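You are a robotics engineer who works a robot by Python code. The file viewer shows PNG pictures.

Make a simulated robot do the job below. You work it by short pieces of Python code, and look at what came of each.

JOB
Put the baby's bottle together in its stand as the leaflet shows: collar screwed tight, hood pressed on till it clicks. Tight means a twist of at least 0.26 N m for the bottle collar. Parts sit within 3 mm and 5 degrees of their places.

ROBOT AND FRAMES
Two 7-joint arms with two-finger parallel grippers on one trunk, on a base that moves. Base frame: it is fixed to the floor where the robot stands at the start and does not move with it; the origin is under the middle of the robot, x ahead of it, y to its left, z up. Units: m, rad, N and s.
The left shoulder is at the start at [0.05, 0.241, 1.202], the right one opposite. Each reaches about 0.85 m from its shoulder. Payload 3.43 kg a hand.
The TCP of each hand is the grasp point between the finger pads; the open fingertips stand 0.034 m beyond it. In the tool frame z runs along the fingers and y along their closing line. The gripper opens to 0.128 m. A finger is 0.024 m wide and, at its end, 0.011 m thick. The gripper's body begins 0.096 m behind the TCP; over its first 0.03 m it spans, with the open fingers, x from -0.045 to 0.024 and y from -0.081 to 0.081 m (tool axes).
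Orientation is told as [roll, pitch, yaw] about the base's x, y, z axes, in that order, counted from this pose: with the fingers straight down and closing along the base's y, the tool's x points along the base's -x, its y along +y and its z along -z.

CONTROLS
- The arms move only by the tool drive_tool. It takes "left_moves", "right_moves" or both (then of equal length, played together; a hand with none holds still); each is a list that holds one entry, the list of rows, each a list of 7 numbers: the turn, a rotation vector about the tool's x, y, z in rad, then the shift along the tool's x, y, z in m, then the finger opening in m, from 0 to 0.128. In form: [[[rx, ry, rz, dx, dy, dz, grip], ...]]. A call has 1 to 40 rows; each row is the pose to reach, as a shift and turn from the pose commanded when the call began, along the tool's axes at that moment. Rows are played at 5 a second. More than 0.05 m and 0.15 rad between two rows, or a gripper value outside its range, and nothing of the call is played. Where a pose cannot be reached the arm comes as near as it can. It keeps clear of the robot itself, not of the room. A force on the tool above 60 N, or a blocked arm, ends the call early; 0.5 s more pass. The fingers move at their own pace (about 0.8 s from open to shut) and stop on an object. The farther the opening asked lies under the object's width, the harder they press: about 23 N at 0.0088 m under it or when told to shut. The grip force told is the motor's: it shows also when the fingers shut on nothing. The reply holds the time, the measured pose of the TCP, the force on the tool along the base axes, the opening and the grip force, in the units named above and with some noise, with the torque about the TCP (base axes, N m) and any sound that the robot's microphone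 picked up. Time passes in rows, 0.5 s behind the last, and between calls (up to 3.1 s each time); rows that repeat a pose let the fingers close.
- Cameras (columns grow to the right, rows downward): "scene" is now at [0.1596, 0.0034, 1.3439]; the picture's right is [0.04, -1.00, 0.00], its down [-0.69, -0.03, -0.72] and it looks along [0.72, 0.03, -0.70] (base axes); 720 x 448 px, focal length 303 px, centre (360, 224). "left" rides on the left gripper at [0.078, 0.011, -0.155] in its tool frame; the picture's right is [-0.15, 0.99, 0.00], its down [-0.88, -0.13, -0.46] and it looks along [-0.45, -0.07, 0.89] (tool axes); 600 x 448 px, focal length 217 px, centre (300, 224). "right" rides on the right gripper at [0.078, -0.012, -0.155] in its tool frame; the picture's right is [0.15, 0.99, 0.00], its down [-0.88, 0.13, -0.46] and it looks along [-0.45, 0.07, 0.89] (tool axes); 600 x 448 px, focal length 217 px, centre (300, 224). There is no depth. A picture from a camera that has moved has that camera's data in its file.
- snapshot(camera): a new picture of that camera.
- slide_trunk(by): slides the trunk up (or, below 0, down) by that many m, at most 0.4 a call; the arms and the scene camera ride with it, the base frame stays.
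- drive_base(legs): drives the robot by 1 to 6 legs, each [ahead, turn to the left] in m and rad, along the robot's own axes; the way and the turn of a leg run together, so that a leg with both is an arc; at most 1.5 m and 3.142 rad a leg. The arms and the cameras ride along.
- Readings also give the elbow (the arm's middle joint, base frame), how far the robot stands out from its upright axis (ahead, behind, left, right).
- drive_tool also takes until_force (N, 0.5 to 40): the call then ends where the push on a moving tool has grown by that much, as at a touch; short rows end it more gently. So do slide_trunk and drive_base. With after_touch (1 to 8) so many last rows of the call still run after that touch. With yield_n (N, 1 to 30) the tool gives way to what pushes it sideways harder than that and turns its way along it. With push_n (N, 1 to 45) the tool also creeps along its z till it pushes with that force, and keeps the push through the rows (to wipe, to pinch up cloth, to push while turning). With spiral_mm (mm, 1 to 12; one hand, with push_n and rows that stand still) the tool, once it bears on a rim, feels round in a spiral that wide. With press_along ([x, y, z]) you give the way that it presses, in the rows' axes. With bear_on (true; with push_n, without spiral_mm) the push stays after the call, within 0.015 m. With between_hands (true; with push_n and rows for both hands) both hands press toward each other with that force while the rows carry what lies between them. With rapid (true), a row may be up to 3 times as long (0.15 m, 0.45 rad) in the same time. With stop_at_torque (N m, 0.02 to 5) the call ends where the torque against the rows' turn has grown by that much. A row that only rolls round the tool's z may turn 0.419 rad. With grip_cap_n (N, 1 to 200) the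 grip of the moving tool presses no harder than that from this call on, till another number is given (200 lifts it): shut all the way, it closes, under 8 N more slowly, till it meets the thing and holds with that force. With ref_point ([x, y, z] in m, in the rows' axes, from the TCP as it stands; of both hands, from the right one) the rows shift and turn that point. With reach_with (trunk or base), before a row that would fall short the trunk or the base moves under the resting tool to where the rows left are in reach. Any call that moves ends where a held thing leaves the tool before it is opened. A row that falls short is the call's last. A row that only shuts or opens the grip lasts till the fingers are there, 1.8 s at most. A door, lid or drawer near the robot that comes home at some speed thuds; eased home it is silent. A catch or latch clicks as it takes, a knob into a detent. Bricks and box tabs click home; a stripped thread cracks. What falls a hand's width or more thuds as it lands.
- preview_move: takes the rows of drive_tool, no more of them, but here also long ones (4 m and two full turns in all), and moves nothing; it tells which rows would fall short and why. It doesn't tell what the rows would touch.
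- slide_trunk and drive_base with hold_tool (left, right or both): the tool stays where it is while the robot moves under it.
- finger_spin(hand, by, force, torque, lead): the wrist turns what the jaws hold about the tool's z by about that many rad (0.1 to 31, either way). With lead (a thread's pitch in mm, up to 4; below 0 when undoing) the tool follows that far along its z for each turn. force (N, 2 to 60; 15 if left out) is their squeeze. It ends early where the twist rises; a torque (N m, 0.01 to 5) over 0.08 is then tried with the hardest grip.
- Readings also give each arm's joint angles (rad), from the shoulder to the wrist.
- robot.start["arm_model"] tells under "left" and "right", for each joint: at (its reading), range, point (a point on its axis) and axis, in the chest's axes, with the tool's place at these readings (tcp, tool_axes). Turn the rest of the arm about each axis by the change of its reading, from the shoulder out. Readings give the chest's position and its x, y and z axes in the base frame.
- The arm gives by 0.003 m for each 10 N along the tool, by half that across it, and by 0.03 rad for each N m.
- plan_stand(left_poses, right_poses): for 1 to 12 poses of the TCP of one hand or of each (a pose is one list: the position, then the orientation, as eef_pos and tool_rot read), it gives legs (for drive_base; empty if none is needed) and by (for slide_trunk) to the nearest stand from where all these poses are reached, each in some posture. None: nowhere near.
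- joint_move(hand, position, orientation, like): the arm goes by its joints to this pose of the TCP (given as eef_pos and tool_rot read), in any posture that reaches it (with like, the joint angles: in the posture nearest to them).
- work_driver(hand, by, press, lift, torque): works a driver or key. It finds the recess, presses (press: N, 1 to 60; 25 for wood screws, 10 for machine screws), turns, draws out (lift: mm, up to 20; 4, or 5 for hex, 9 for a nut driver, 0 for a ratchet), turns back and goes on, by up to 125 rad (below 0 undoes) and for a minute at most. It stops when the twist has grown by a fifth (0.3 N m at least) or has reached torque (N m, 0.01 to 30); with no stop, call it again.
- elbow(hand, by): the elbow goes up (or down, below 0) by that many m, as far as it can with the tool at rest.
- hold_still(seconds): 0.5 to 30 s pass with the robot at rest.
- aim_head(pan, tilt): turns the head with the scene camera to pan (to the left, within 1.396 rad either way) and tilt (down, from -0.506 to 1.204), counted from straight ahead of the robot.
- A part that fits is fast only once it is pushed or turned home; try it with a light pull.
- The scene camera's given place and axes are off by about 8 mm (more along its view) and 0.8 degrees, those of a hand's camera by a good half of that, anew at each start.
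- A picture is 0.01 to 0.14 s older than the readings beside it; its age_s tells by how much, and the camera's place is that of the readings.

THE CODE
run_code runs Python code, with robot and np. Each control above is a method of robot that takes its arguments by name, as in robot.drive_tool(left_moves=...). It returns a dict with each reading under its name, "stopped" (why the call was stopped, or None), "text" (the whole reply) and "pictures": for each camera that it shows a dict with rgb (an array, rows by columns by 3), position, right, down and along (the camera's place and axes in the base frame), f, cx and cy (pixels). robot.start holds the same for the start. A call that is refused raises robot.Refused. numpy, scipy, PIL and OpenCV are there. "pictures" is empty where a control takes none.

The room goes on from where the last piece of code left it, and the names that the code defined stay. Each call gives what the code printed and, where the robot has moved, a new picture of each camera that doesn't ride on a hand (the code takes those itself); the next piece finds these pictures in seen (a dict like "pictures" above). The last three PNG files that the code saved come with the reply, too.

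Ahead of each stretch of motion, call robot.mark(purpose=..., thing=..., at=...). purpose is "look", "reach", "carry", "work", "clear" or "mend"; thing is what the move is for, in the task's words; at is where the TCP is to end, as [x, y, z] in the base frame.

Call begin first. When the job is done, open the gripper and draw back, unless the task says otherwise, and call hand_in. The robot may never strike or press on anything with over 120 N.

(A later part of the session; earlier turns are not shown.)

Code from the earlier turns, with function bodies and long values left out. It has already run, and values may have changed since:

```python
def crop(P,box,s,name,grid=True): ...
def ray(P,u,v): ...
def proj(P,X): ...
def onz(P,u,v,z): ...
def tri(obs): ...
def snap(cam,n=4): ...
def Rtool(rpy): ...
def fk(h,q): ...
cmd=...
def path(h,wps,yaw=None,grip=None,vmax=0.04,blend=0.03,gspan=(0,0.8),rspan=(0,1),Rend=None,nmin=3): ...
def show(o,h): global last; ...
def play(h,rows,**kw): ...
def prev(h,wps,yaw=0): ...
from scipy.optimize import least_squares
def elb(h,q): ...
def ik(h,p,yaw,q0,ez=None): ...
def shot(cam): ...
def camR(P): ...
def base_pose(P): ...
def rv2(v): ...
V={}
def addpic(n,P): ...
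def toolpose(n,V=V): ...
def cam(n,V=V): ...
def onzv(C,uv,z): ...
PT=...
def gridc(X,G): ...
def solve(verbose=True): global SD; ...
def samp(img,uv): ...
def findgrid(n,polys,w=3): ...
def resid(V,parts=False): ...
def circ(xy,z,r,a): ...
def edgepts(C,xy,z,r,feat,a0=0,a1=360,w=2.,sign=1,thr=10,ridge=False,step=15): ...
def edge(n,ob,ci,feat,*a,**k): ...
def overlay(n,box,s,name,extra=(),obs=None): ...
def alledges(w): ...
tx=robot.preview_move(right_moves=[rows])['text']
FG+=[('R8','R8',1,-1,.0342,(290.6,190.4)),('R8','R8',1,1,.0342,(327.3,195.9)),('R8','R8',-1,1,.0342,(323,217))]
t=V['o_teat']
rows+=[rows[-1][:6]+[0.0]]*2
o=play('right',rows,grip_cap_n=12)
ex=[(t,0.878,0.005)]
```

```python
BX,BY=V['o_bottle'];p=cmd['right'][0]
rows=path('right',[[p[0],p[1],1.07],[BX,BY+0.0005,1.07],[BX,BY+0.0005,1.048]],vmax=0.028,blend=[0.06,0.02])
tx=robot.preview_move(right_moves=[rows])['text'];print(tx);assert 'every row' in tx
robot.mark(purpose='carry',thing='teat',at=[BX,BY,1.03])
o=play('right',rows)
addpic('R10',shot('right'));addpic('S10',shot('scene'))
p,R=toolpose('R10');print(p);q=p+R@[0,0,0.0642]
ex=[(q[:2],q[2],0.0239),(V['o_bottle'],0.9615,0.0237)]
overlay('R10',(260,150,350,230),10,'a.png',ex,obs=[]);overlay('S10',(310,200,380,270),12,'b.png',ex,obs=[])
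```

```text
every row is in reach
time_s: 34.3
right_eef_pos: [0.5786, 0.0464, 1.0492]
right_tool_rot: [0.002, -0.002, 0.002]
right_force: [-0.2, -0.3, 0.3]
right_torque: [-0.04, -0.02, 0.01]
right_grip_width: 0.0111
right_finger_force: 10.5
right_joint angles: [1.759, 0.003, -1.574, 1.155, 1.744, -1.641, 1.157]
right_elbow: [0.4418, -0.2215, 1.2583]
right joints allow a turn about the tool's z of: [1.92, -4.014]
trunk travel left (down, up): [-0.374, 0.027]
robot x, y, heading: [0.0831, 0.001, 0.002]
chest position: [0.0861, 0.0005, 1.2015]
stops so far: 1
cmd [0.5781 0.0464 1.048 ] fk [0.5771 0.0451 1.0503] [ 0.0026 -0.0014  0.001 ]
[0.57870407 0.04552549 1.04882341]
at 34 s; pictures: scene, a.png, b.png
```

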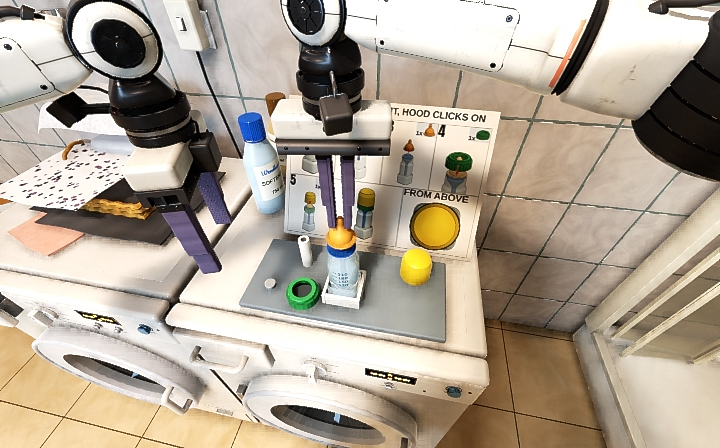

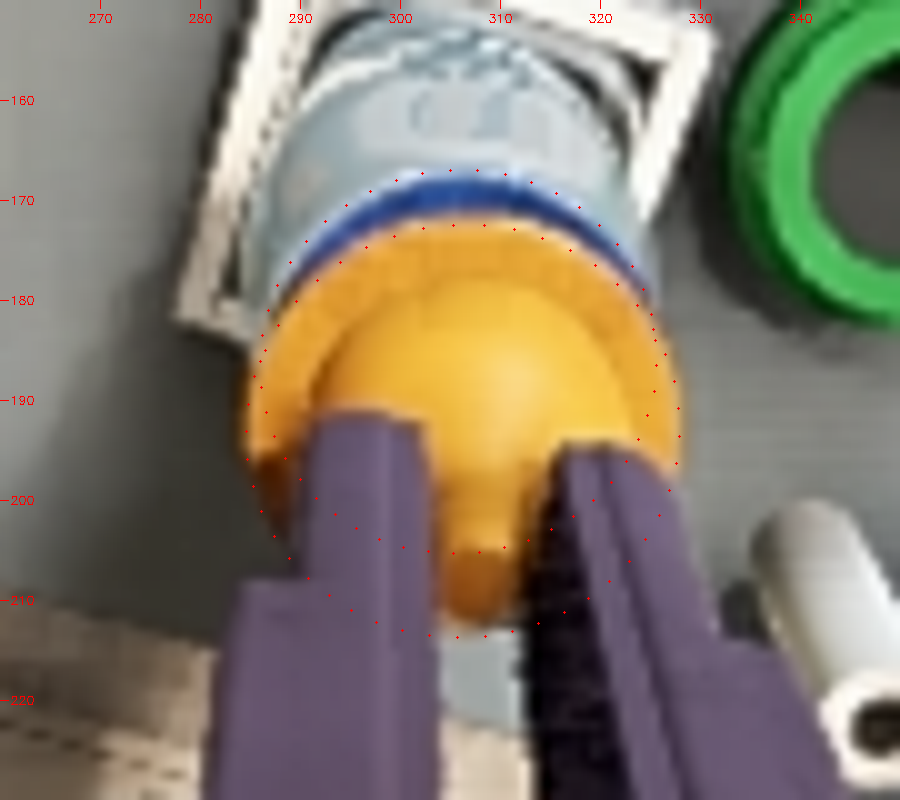

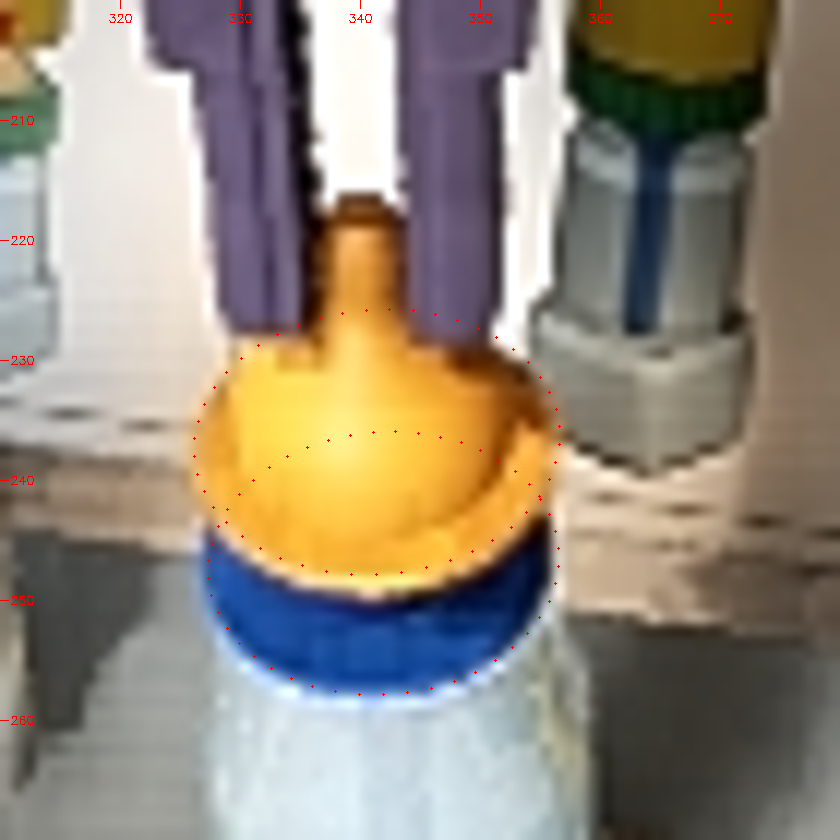

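```python
tgt=np.array([BX+0.0004,BY+0.0008,1.025])
o=play('right',path('right',[tgt],vmax=0.004),until_force=2.5)
addpic('R11',shot('right'));addpic('S11',shot('scene'))
p,R=toolpose('R11');print(p,p[2]-0.0672)
ex=[(V['o_bottle'],0.9655,0.0239)]
overlay('R11',(260,150,350,230),10,'a.png',ex,obs=[]);overlay('S11',(310,200,380,270),12,'b.png',ex,obs=[])
```

```text
time_s: 36.5
right_eef_pos: [0.578, 0.0463, 1.0305]
right_tool_rot: [0.002, -0.002, 0.002]
right_force: [-0.7, 0.0, -0.7]
right_torque: [-0.07, -0.01, -0.01]
right_grip_width: 0.0111
right_finger_force: 10.8
right_joint angles: [1.737, 0.005, -1.609, 1.171, 1.738, -1.599, 1.164]
right_elbow: [0.441, -0.2231, 1.2517]
right joints allow a turn about the tool's z of: [1.92, -4.189]
trunk travel left (down, up): [-0.373, 0.028]
robot x, y, heading: [0.0831, 0.001, 0.002]
chest position: [0.0848, 0.0004, 1.2016]
stops so far: 1
stopped in row 8 (right hand): the force on the tool changed by as much as was asked; the commanded pose now lies on the row's line, as far along as the tool got
cmd [0.578  0.0463 1.0305] fk [0.5768 0.046  1.0289] [ 0.0018 -0.0012  0.0014]
[0.57850442 0.04658765 1.03067511] 0.9634751138187917
at 36 s; pictures: scene, a.png, b.png
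```

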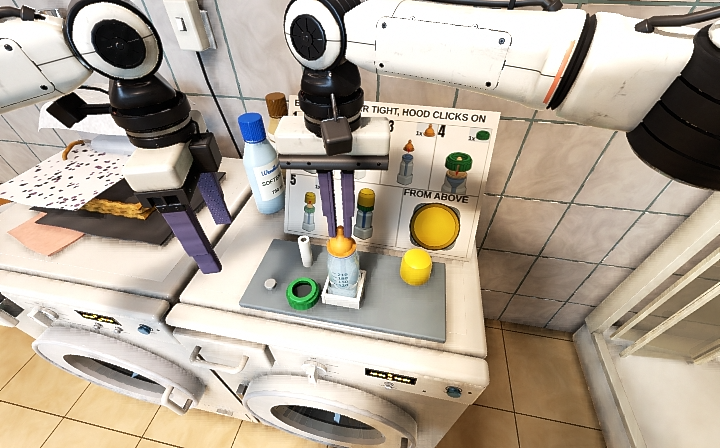

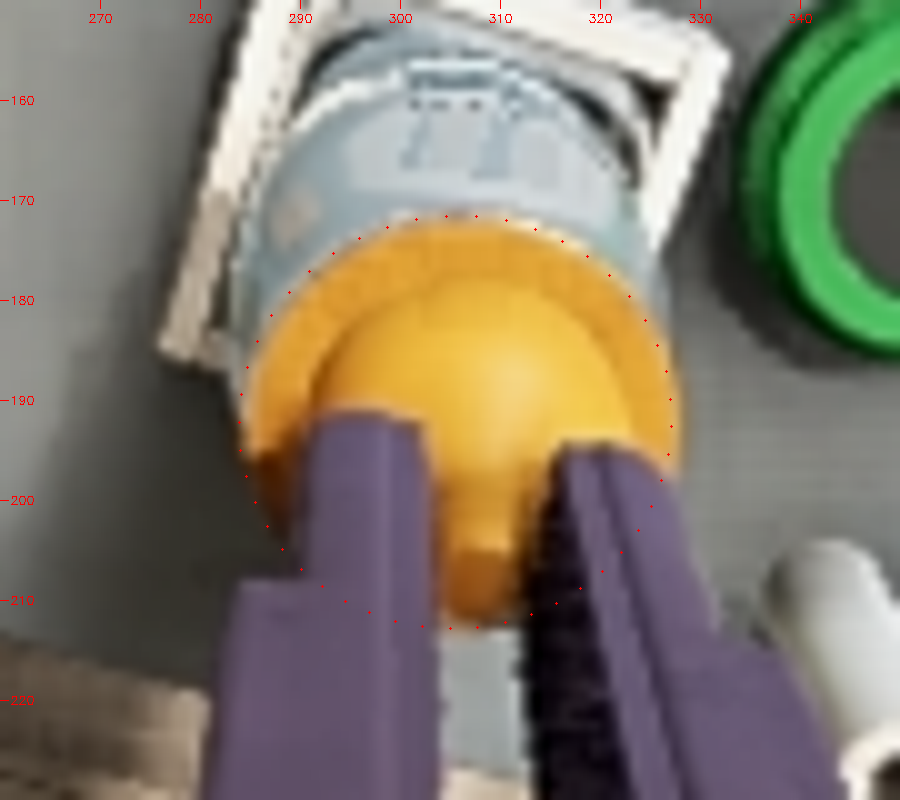

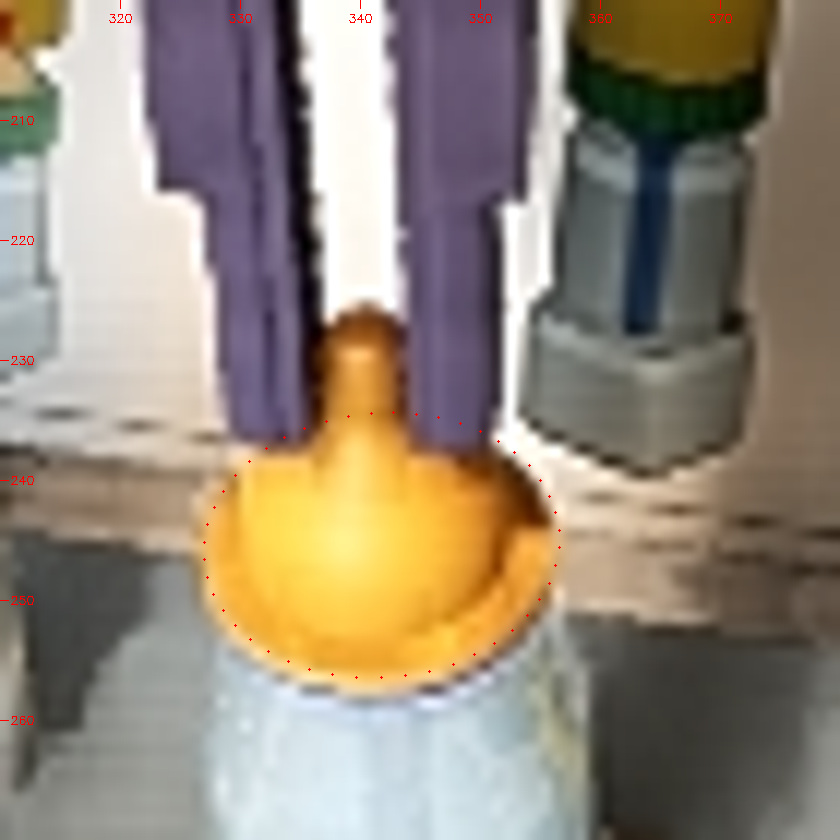

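```python
cmd['right']=[np.array([BX+0.0003,BY+0.0007,1.0302]),Rtool([0,0,0]),0.03]
rows=[[0,0,0,0,0,0,0.03]]+path('right',[[BX+0.0003,BY+0.0007,1.08],[0.615,-0.195,1.02]],grip=0.088,vmax=0.035,blend=0.025,gspan=(0.3,0.9))
tx=robot.preview_move(right_moves=[rows])['text'];print(tx);assert 'every row' in tx
robot.mark(purpose='clear',thing='teat',at=[0.615,-0.195,1.02])
o=play('right',rows,grip_cap_n=200)
addpic('R12',shot('right'));addpic('S12',shot('scene'))
c=V['o_collar'];ex=[(V['o_bottle'],0.9655,0.0239),(V['o_bottle'],1.0075,0.005)]
overlay('S12',(310,200,380,270),12,'a.png',ex,obs=[])
ex=[(c,0.8593,0.0262),(c,0.853,0.0295),(c,0.8345,0.0295)]
overlay('R8',(420,195,490,260),14,'b.png',ex,obs=[]);overlay('R12',(260,130,480,290),6,'c.png',obs=['hood'])
```

```text
every row is in reach
time_s: 39.9
right_eef_pos: [0.6143, -0.1946, 1.019]
right_tool_rot: [0.0, -0.001, -0.003]
right_force: [-1.1, 0.3, 0.2]
right_torque: [0.0, 0.02, 0.01]
right_grip_width: 0.0885
right_finger_force: 0.0
right_joint angles: [1.709, 0.611, -1.614, 1.438, 1.679, -1.621, 0.833]
right_elbow: [0.3957, -0.4032, 1.2392]
right joints allow a turn about the tool's z of: [2.094, -3.84]
trunk travel left (down, up): [-0.373, 0.028]
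robot x, y, heading: [0.0831, 0.001, 0.002]
chest position: [0.0848, 0.0004, 1.2013]
stops so far: 1
cmd [ 0.615 -0.195  1.02 ] fk [ 0.6145 -0.1947  1.019 ] [ 0.001   0.0003 -0.0057]
at 40 s; pictures: scene, a.png, b.png, c.png
```

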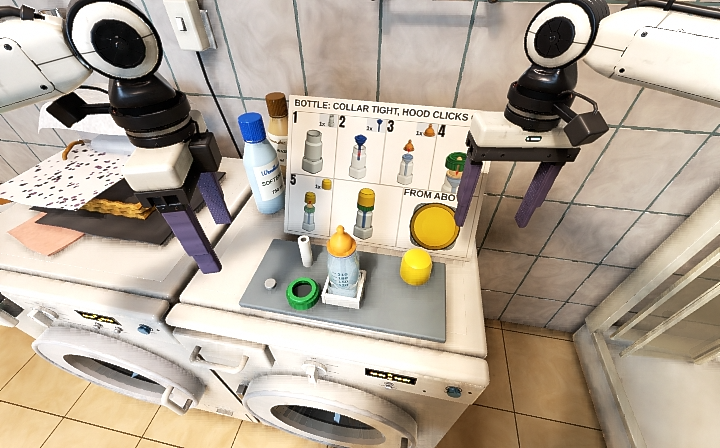

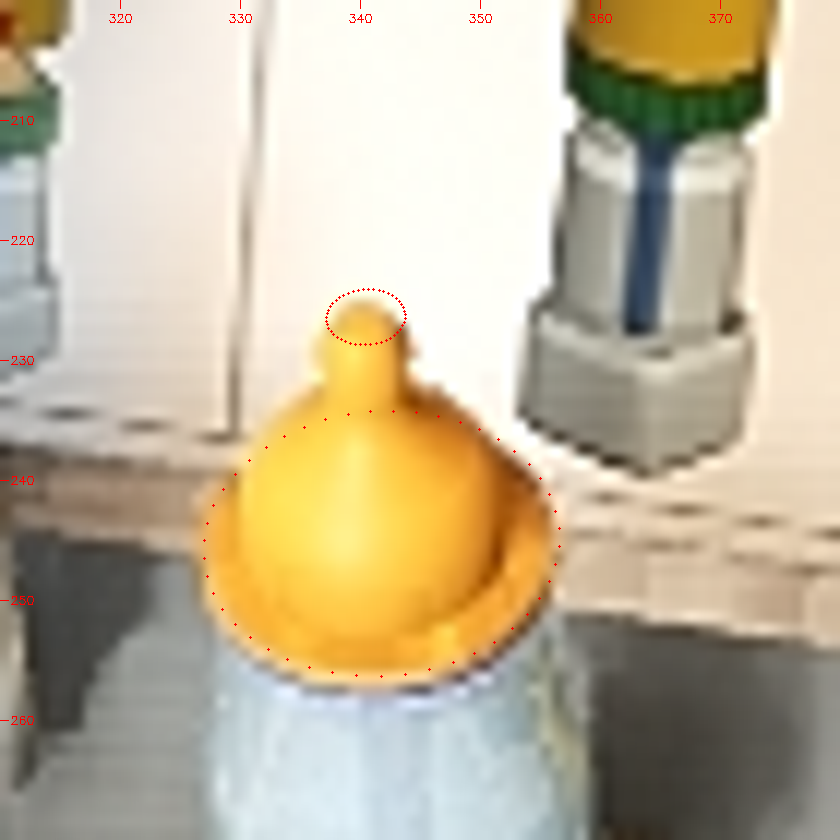

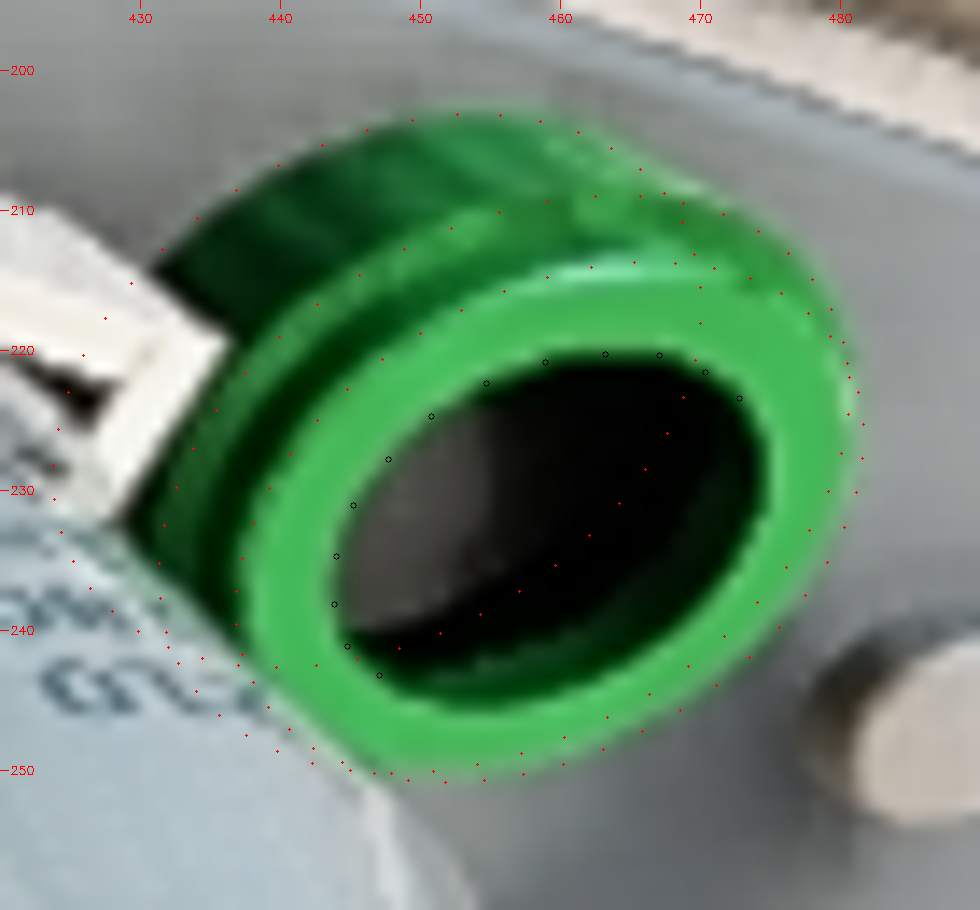

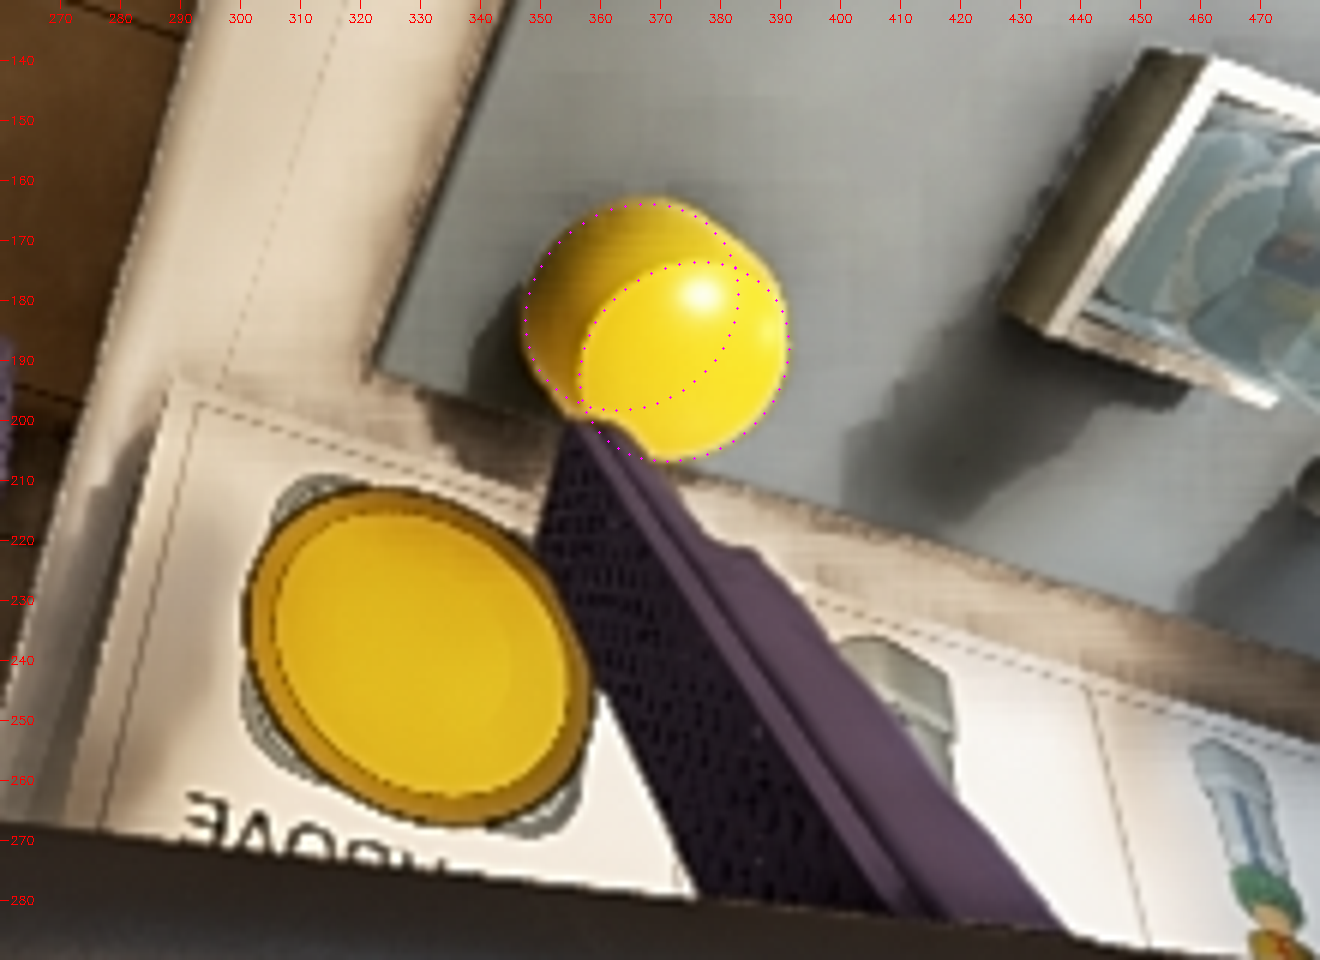

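```python
c=V['o_collar']
rows=path('left',[[c[0],c[1],0.94],[c[0],c[1],0.8712]],grip=0.074,vmax=0.025,blend=0.035)
tx=robot.preview_move(left_moves=[rows])['text'];print(tx);assert 'every row' in tx
robot.mark(purpose='reach',thing='collar',at=[c[0],c[1],0.8712])
o=play('left',rows)
addpic('L13',shot('left'));addpic('S13',shot('scene'))
def fitc(C,uv,z,xy0,r0,fixr=False):
    X,sc=onzv(C,uv,z)
    s=least_squares(lambda x:(np.linalg.norm(X[:,:2]-x[:2],axis=1)-(r0 if fixr else x[2]))*1e3,[*xy0,r0],loss='soft_l1',f_scale=0.4);return s.x
C=cam('L13');e=edgepts(C,c,0.8593,0.0179,'G',sign=-1);f=fitc(C,e,0.8593,c,0.0179);p,R=toolpose('L13');print(f,p,R.T@(np.r_[f[:2],0.8593]-p))
overlay('L13',(230,150,370,260),8,'a.png',obs=['collar'])
```

```text
every row is in reach
time_s: 42.7
left_eef_pos: [0.5655, 0.1218, 0.8725]
left_tool_rot: [0.001, 0.001, -1.387]
left_force: [0.2, -0.1, -0.2]
left_torque: [0.03, 0.01, -0.02]
left_grip_width: 0.0739
left_finger_force: 0.1
left_joint angles: [1.414, 0.51, -1.649, 1.588, 1.428, -1.424, -0.293]
left_elbow: [0.4097, 0.3767, 1.1544]
left joints allow a turn about the tool's z of: [2.618, -3.316]
trunk travel left (down, up): [-0.373, 0.028]
robot x, y, heading: [0.0831, 0.001, 0.002]
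chest position: [0.0841, 0.0005, 1.2017]
stops so far: 1
cmd [0.5639 0.1231 0.8712] fk [0.5644 0.1227 0.8727] [ 4.0000e-04  4.9000e-03 -1.3873e+00]
[0.5639918  0.12244609 0.01825997] [0.56470489 0.1224236  0.87256418] [ 0.00012309 -0.00070828  0.01326389]
at 43 s; pictures: scene, a.png
```

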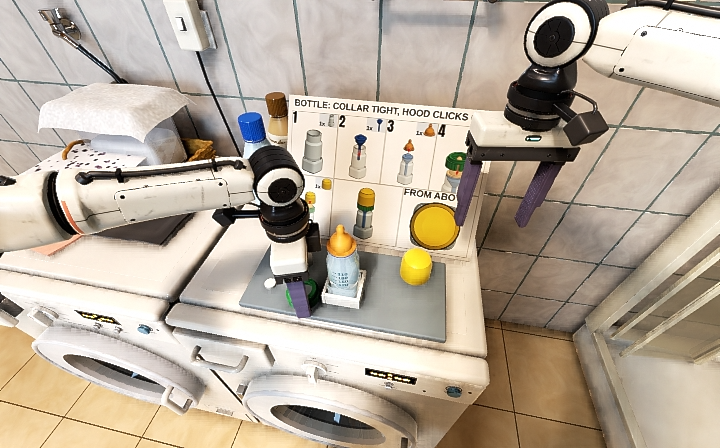

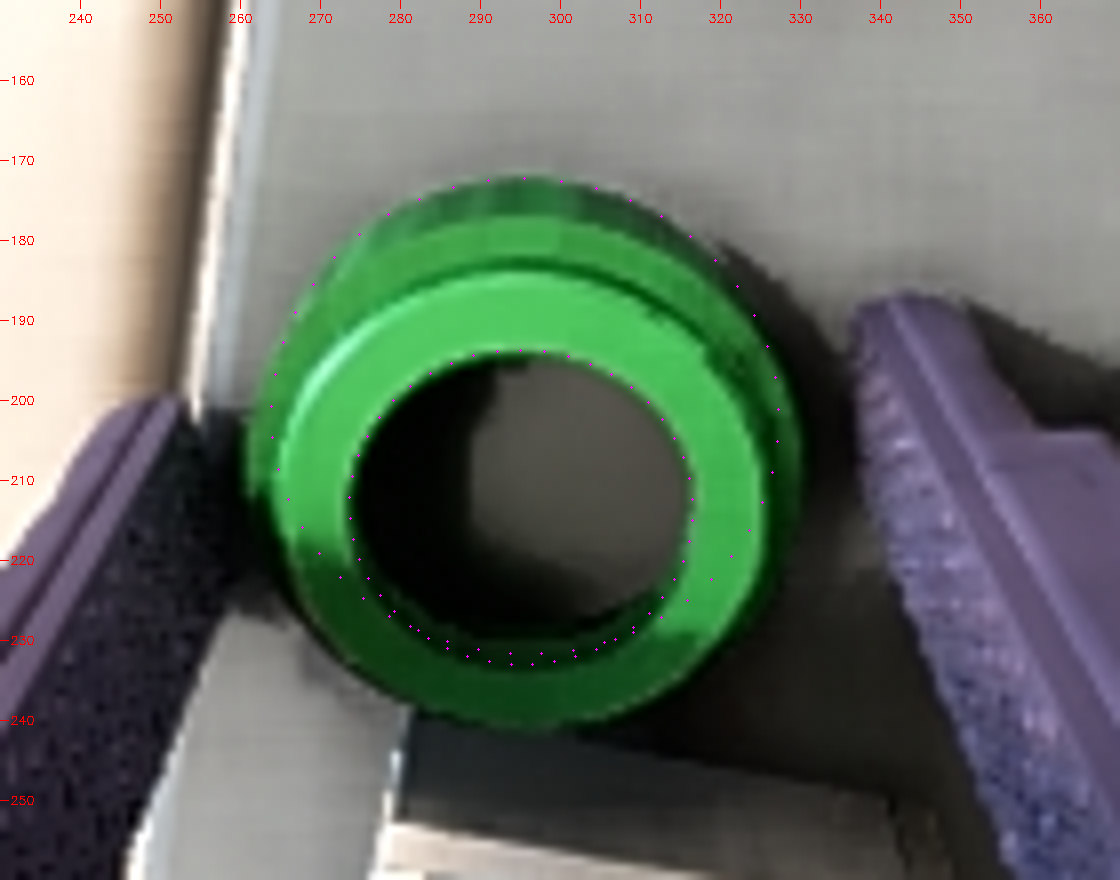

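```python
def addroll(rows,ang,t0=0,t1=1):
    n=len(rows)
    for k,r in enumerate(rows):
        t=np.clip(((k+1)/n-t0)/(t1-t0),0,1);r[0]=r[1]=0.;r[2]=float(ang*(3*t*t-2*t**3))
    return rows
o=play('left',[[0,0,0,0,0,0,0.049]])
assert 0.054<o['left_grip_width']<0.062
p=cmd['left'][0]
rows=path('left',[[p[0]-0.002,p[1]+0.012,0.97],[p[0],p[1]+0.005,1.07],[BX,BY,1.07],[BX,BY,1.05]],vmax=0.018,blend=[0.04,0.04,0.018])
rows=addroll(rows,-2.9,0.33,1.0)
for r_ in rows: print((cmd['left'][0]+cmd['left'][1]@r_[3:6]).round(3),round(r_[2],2))
tx=robot.preview_move(left_moves=[rows])['text'];print(tx)
```

```text
time_s: 43.7
left_eef_pos: [0.5655, 0.1227, 0.8722]
left_tool_rot: [0.001, 0.001, -1.387]
left_force: [0.7, 0.0, -0.1]
left_mean force: [-0.34, -0.24, -0.02]
left_torque: [-0.03, -0.01, -0.01]
left_grip_width: 0.0587
left_finger_force: 22.3
left_joint angles: [1.414, 0.51, -1.648, 1.587, 1.428, -1.424, -0.295]
left_elbow: [0.4097, 0.3767, 1.1544]
left joints allow a turn about the tool's z of: [2.618, -3.316]
trunk travel left (down, up): [-0.373, 0.028]
robot x, y, heading: [0.0831, 0.001, 0.002]
chest position: [0.0841, 0.0005, 1.2017]
stops so far: 1
cmd [0.5639 0.1231 0.8712] fk [0.5648 0.1227 0.873 ] [ 8.0000e-04  4.1000e-03 -1.3882e+00]
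[0.564 0.123 0.873] -0.0
[0.564 0.124 0.877] -0.0
[0.564 0.125 0.883] -0.0
[0.563 0.126 0.892] -0.0
[0.563 0.127 0.903] -0.0
[0.563 0.128 0.915] -0.0
[0.563 0.13  0.929] -0.0
[0.562 0.132 0.944] -0.0
[0.562 0.133 0.96 ] -0.04
[0.562 0.133 0.977] -0.13
[0.562 0.133 0.994] -0.28
[0.563 0.132 1.012] -0.47
[0.563 0.131 1.029] -0.69
[0.564 0.128 1.046] -0.93
[0.565 0.119 1.06 ] -1.19
[0.568 0.105 1.068] -1.46
[0.57 0.09 1.07] -1.73
[0.573 0.076 1.07 ] -1.99
[0.575 0.064 1.07 ] -2.23
[0.577 0.054 1.068] -2.45
[0.578 0.048 1.062] -2.63
[0.578 0.046 1.056] -2.78
[0.578 0.046 1.051] -2.87
[0.578 0.046 1.05 ] -2.9
every row is in reach
at 44 s; pictures: scene
```

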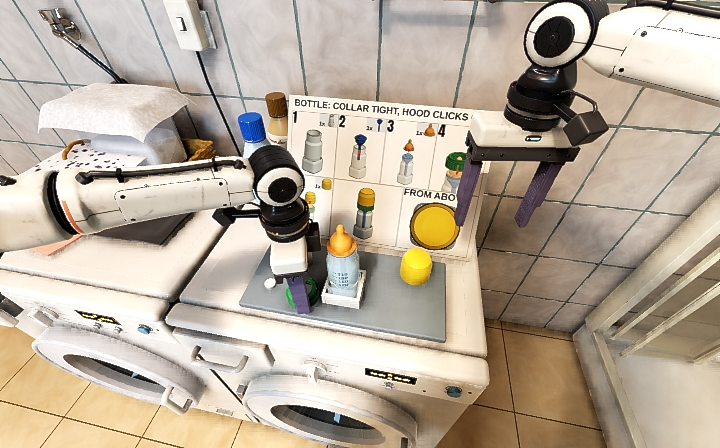

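```python
robot.mark(purpose='carry',thing='collar',at=[BX,BY,0.99])
o=play('left',rows)
addpic('L14',shot('left'));addpic('S14',shot('scene'));addpic('R14',shot('right'))
C=cam('L14');p,R=toolpose('L14');q=p+R@[0,0,0.0130]
e=edgepts(C,q[:2],q[2],0.0179,'green',sign=-1,w=1.5);f=fitc(C,e,q[2],q[:2],0.0179);print(f,p,R.T@(np.r_[f[:2],q[2]]-p))
ex=[(q[:2],q[2],0.0179),(q[:2],q[2]-0.0236,0.0295),((BX,BY),0.9655,0.0239),((BX,BY),1.0075,0.0045)]
overlay('L14',(240,150,350,250),10,'a.png',ex,obs=[]);overlay('S14',(300,195,385,275),11,'b.png',ex,obs=[]);overlay('R14',(440,130,600,290),6,'c.png',ex,obs=[])
```

```text
Traceback (most recent call last):
  File "code27", line 3, in <module>
    o=play('left',rows)
  File "code7", line 42, in play
    o=robot.drive_tool(**{h+'_moves':[rows]},**kw)
Refused: row 12 steps farther than a row can; nothing moved
at 44 s; pictures: scene
```

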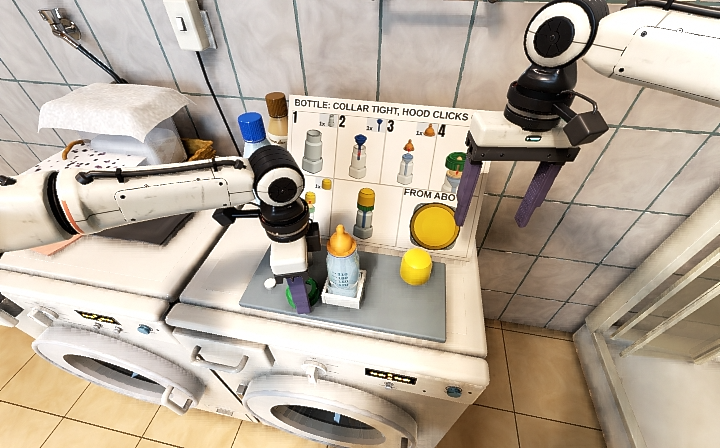

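```python
p=cmd['left'][0]
rows=path('left',[[p[0]-0.002,p[1]+0.012,0.97],[p[0],p[1]+0.005,1.07],[BX,BY,1.07],[BX,BY,1.05]],vmax=0.014,blend=[0.04,0.04,0.018])
n=len(rows);w=np.r_[np.zeros(n-22),0.35,0.7,np.ones(18),0.7,0.3];a=-2.9*np.cumsum(w)/w.sum()
for r_,x in zip(rows,a): r_[0]=r_[1]=0.;r_[2]=float(x)
print(n,np.abs(np.diff(a)).max(),p[2]-rows[n-22][5])
assert p[2]-rows[n-22][5]>0.93
robot.mark(purpose='carry',thing='collar',at=[BX,BY,0.99])
o=play('left',rows)
addpic('L14',shot('left'));addpic('S14',shot('scene'));addpic('R14',shot('right'))
C=cam('L14');p,R=toolpose('L14');q=p+R@[0,0,0.0130]
e=edgepts(C,q[:2],q[2],0.0179,'green',sign=-1,w=1.5);f=fitc(C,e,q[2],q[:2],0.0179);print(f,p,R.T@(np.r_[f[:2],q[2]]-p))
ex=[(q[:2],q[2],0.0179),(q[:2],q[2]-0.0236,0.0295),((BX,BY),0.9655,0.0239),((BX,BY),1.0075,0.0045)]
overlay('L14',(240,150,350,250),10,'a.png',ex,obs=[]);overlay('S14',(300,195,385,275),11,'b.png',ex,obs=[]);overlay('R14',(440,130,600,290),6,'c.png',ex,obs=[])
```

```text
31 0.14463840399002503 0.9398912318904876
time_s: 50.2
left_eef_pos: [0.578, 0.047, 1.05]
left_tool_rot: [-0.004, -0.003, 1.508]
left_force: [-0.1, 0.3, -0.6]
left_torque: [0.01, 0.0, -0.01]
left_grip_width: 0.0587
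left_finger_force: 21.9
left_joint angles: [1.749, 0.278, -1.559, 1.405, 1.726, -1.66, 2.644]
left_elbow: [0.4311, 0.3068, 1.2571]
left joints allow a turn about the tool's z of: [5.585, -0.349]
trunk travel left (down, up): [-0.373, 0.028]
robot x, y, heading: [0.0831, 0.001, 0.002]
chest position: [0.0854, 0.0016, 1.2026]
stops so far: 1
cmd [0.5781 0.0459 1.05  ] fk [0.5778 0.0459 1.0495] [-0.003  -0.0034  1.5094]
[0.57691596 0.04662753 0.01794949] [0.57716892 0.04709134 1.05020365] [0.00052189 0.00026168 0.0129975 ]
at 50 s; pictures: scene, a.png, b.png, c.png
```

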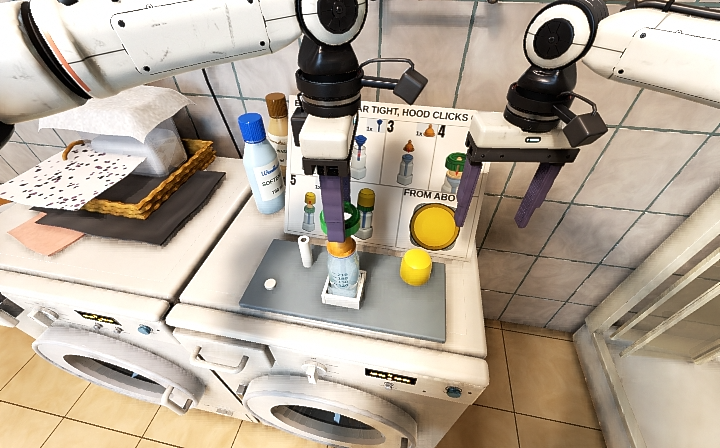

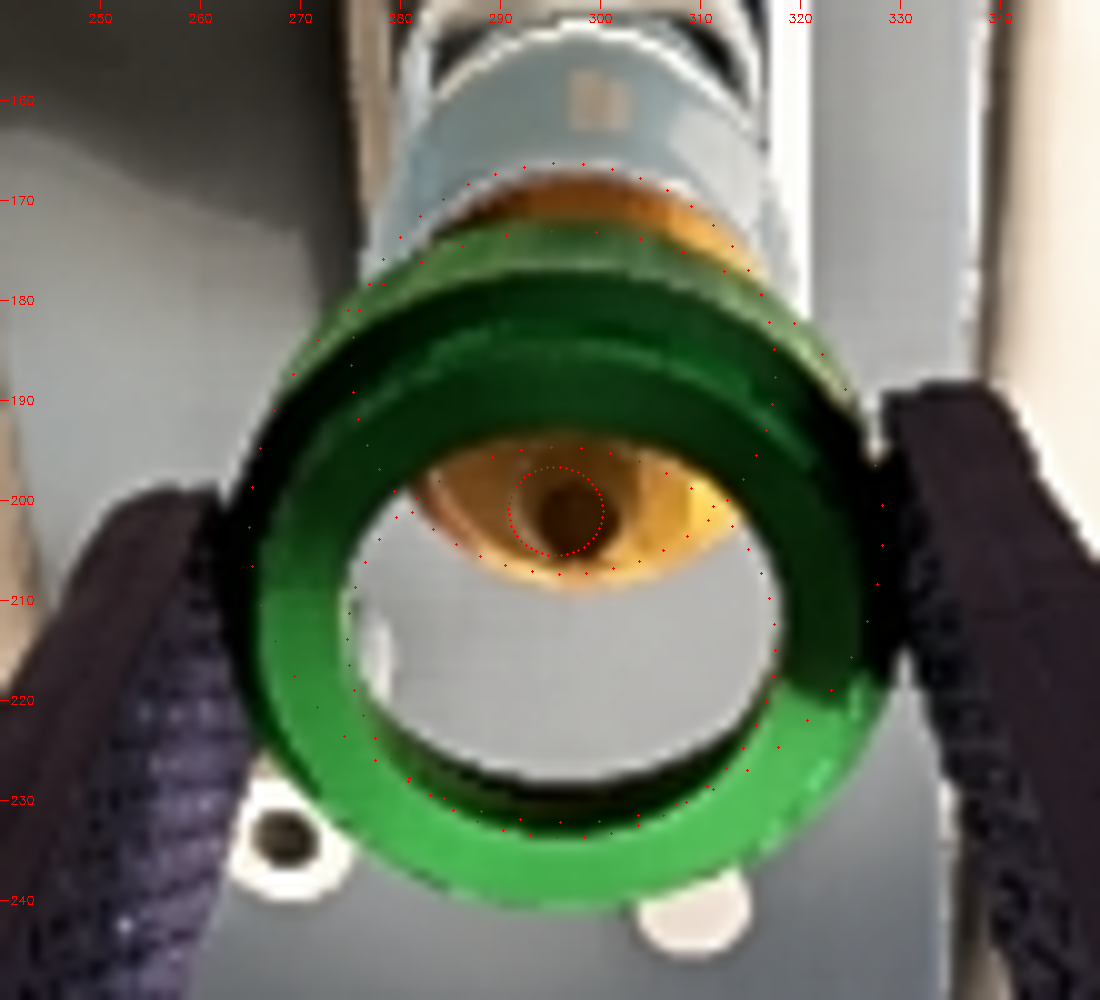

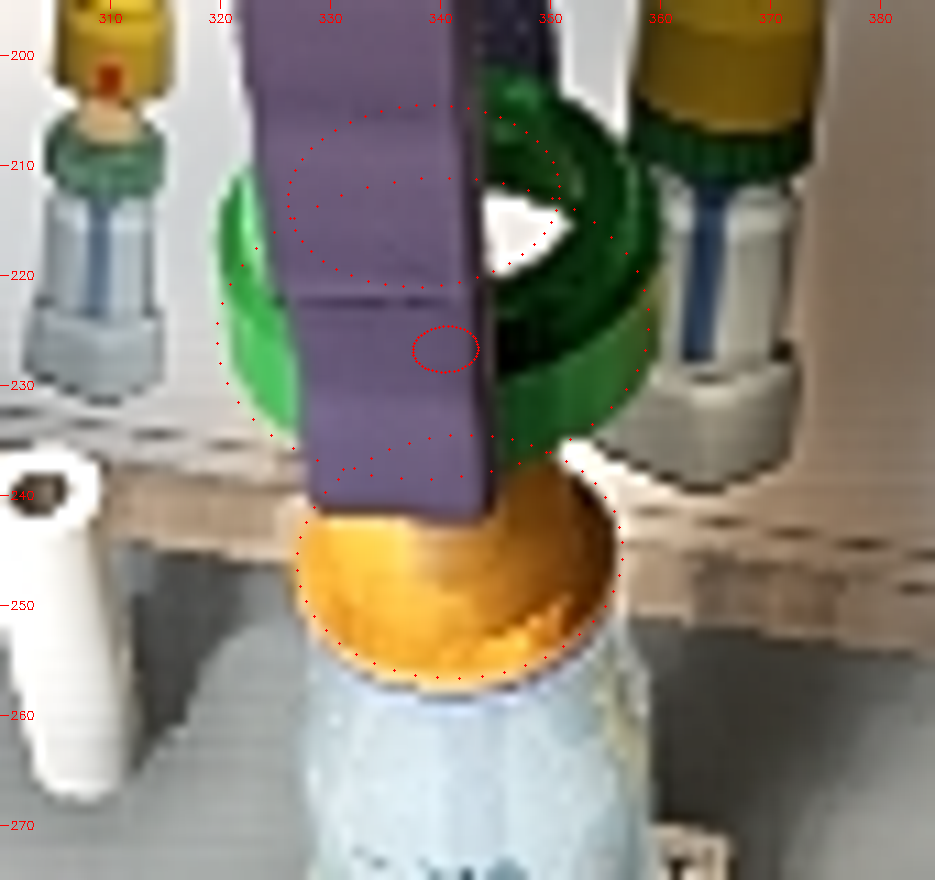

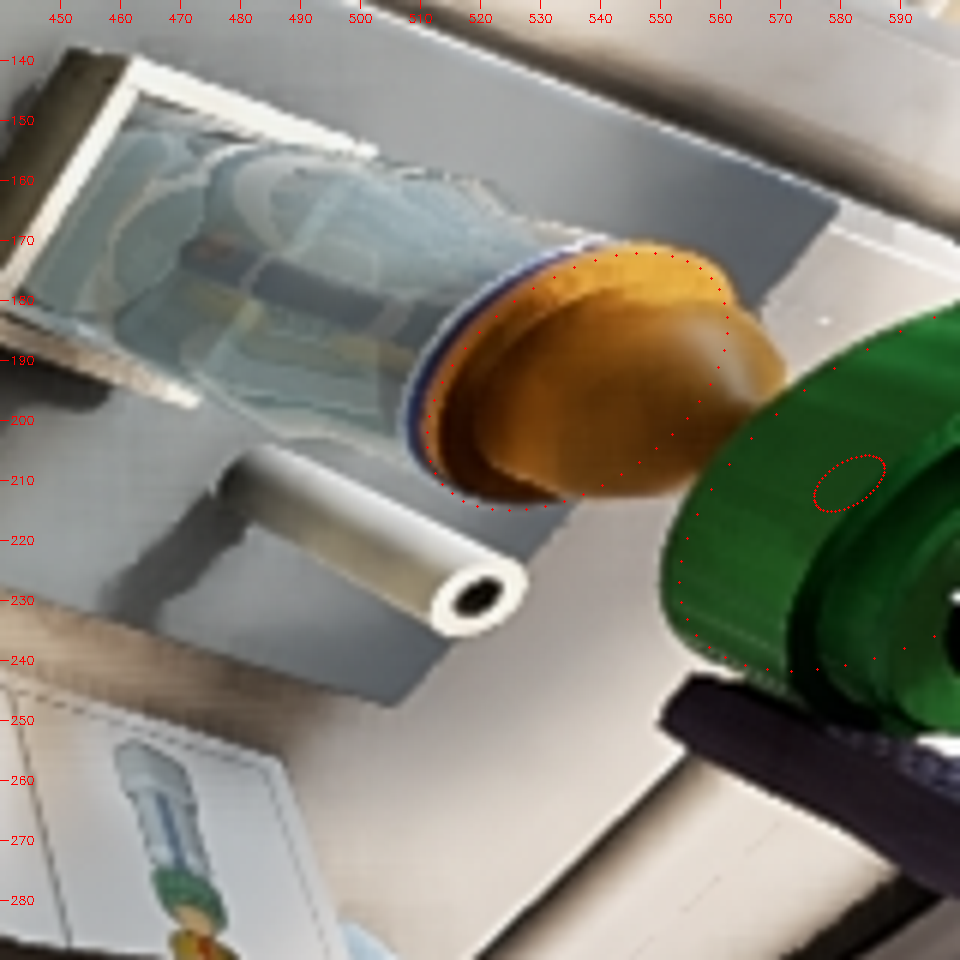

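```python
C=cam('L14');p,R=toolpose('L14')
e=np.vstack([edgepts(C,(BX,BY),0.9655,0.0239,'yel',235,310,step=6),edgepts(C,(BX,BY),0.9655,0.0239,'yel',50,140,step=6,w=2.5)])
print('teat flange',fitc(C,e,0.965,(BX,BY),0.0239),'tip',onz(C,297,202,1.0075))
q=p+R@[0,0,0.013];e=edgepts(C,q[:2],q[2],0.0262,'green',45,140,step=6);print('collar top',fitc(C,e,q[2],q[:2],0.0262,True))
q=p+R@[0,0,0.0383];e=edgepts(C,q[:2],q[2],0.0295,'nB',205,240,step=5);e=np.vstack([e,edgepts(C,q[:2],q[2],0.0295,'green',240,320,step=5)]);print('collar bot',fitc(C,e,q[2],q[:2],0.0295,True),'tcp',p)
C=cam('R14');e=edgepts(C,(BX,BY),0.9655,0.0239,'yel',130,350,step=6,w=2.5);print('R14 teat',fitc(C,e,0.9648,(BX,BY),0.0239))
print(onz(C,462,139,0.8613),V['x_stFR'],onz(C,519.6,229.2,0.9),onz(C,580,164.3,0.8337),V['x_matFL'])
C=cam('L14');print(onz(C,309.3,240.3,0.8411),V['x_white'])
```

```text
teat flange [0.57693    0.04790223 0.02420753] tip [0.57688322 0.04699849 1.0075    ]
collar top [0.57634776 0.04639484 0.0262    ]
collar bot [0.57734283 0.04646978 0.0295    ] tcp [0.57716892 0.04709134 1.05020365]
R14 teat [0.57685134 0.04533084 0.02419856]
[0.53740812 0.01607539 0.8613    ] [0.53836792 0.01695137 0.86058961] [0.64407141 0.13490143 0.9       ] [0.54648272 0.24157719 0.8337    ] [0.54680983 0.24223677 0.83374195]
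[0.58615052 0.19189779 0.8411    ] [0.58699718 0.19130384 0.84100188]
at 50 s; pictures: none, as the robot has not moved
```

```python
Rc=cmd['left'][1].copy()
o=play('left',path('left',[[BX,BY+0.0006,1.03],[BX,BY+0.0006,0.981]],vmax=0.005,blend=0.01),until_force=4)
addpic('L15',shot('left'));addpic('S15',shot('scene'));addpic('R15',shot('right'))
p,R=toolpose('L15');print(p)
overlay('L15',(240,150,350,250),9,'a.png',obs=[]);overlay('S15',(300,205,385,285),10,'b.png',obs=[]);overlay('R15',(440,130,600,260),7,'c.png',obs=[])
```

```text
time_s: 53.9
left_eef_pos: [0.5788, 0.0468, 1.001]
left_tool_rot: [-0.001, -0.003, 1.506]
left_force: [-0.3, 0.5, -0.2]
left_torque: [-0.02, -0.02, 0.0]
left_grip_width: 0.0587
left_finger_force: 22.4
left_joint angles: [1.681, 0.29, -1.613, 1.436, 1.674, -1.576, 2.651]
left_elbow: [0.4355, 0.3138, 1.2333]
left joints allow a turn about the tool's z of: [5.585, -0.349]
trunk travel left (down, up): [-0.373, 0.028]
robot x, y, heading: [0.0831, 0.001, 0.002]
chest position: [0.0848, 0.0002, 1.2024]
stops so far: 1
stopped in row 16 (left hand): the force on the tool changed by as much as was asked; the commanded pose now lies on the row's line, as far along as the tool got
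cmd [0.5788 0.0468 1.001 ] fk [0.5781 0.0469 1.0018] [-0.0018 -0.0026  1.5071]
[0.57814721 0.04715553 1.0016355 ]
at 54 s; pictures: scene, a.png, b.png, c.png
```

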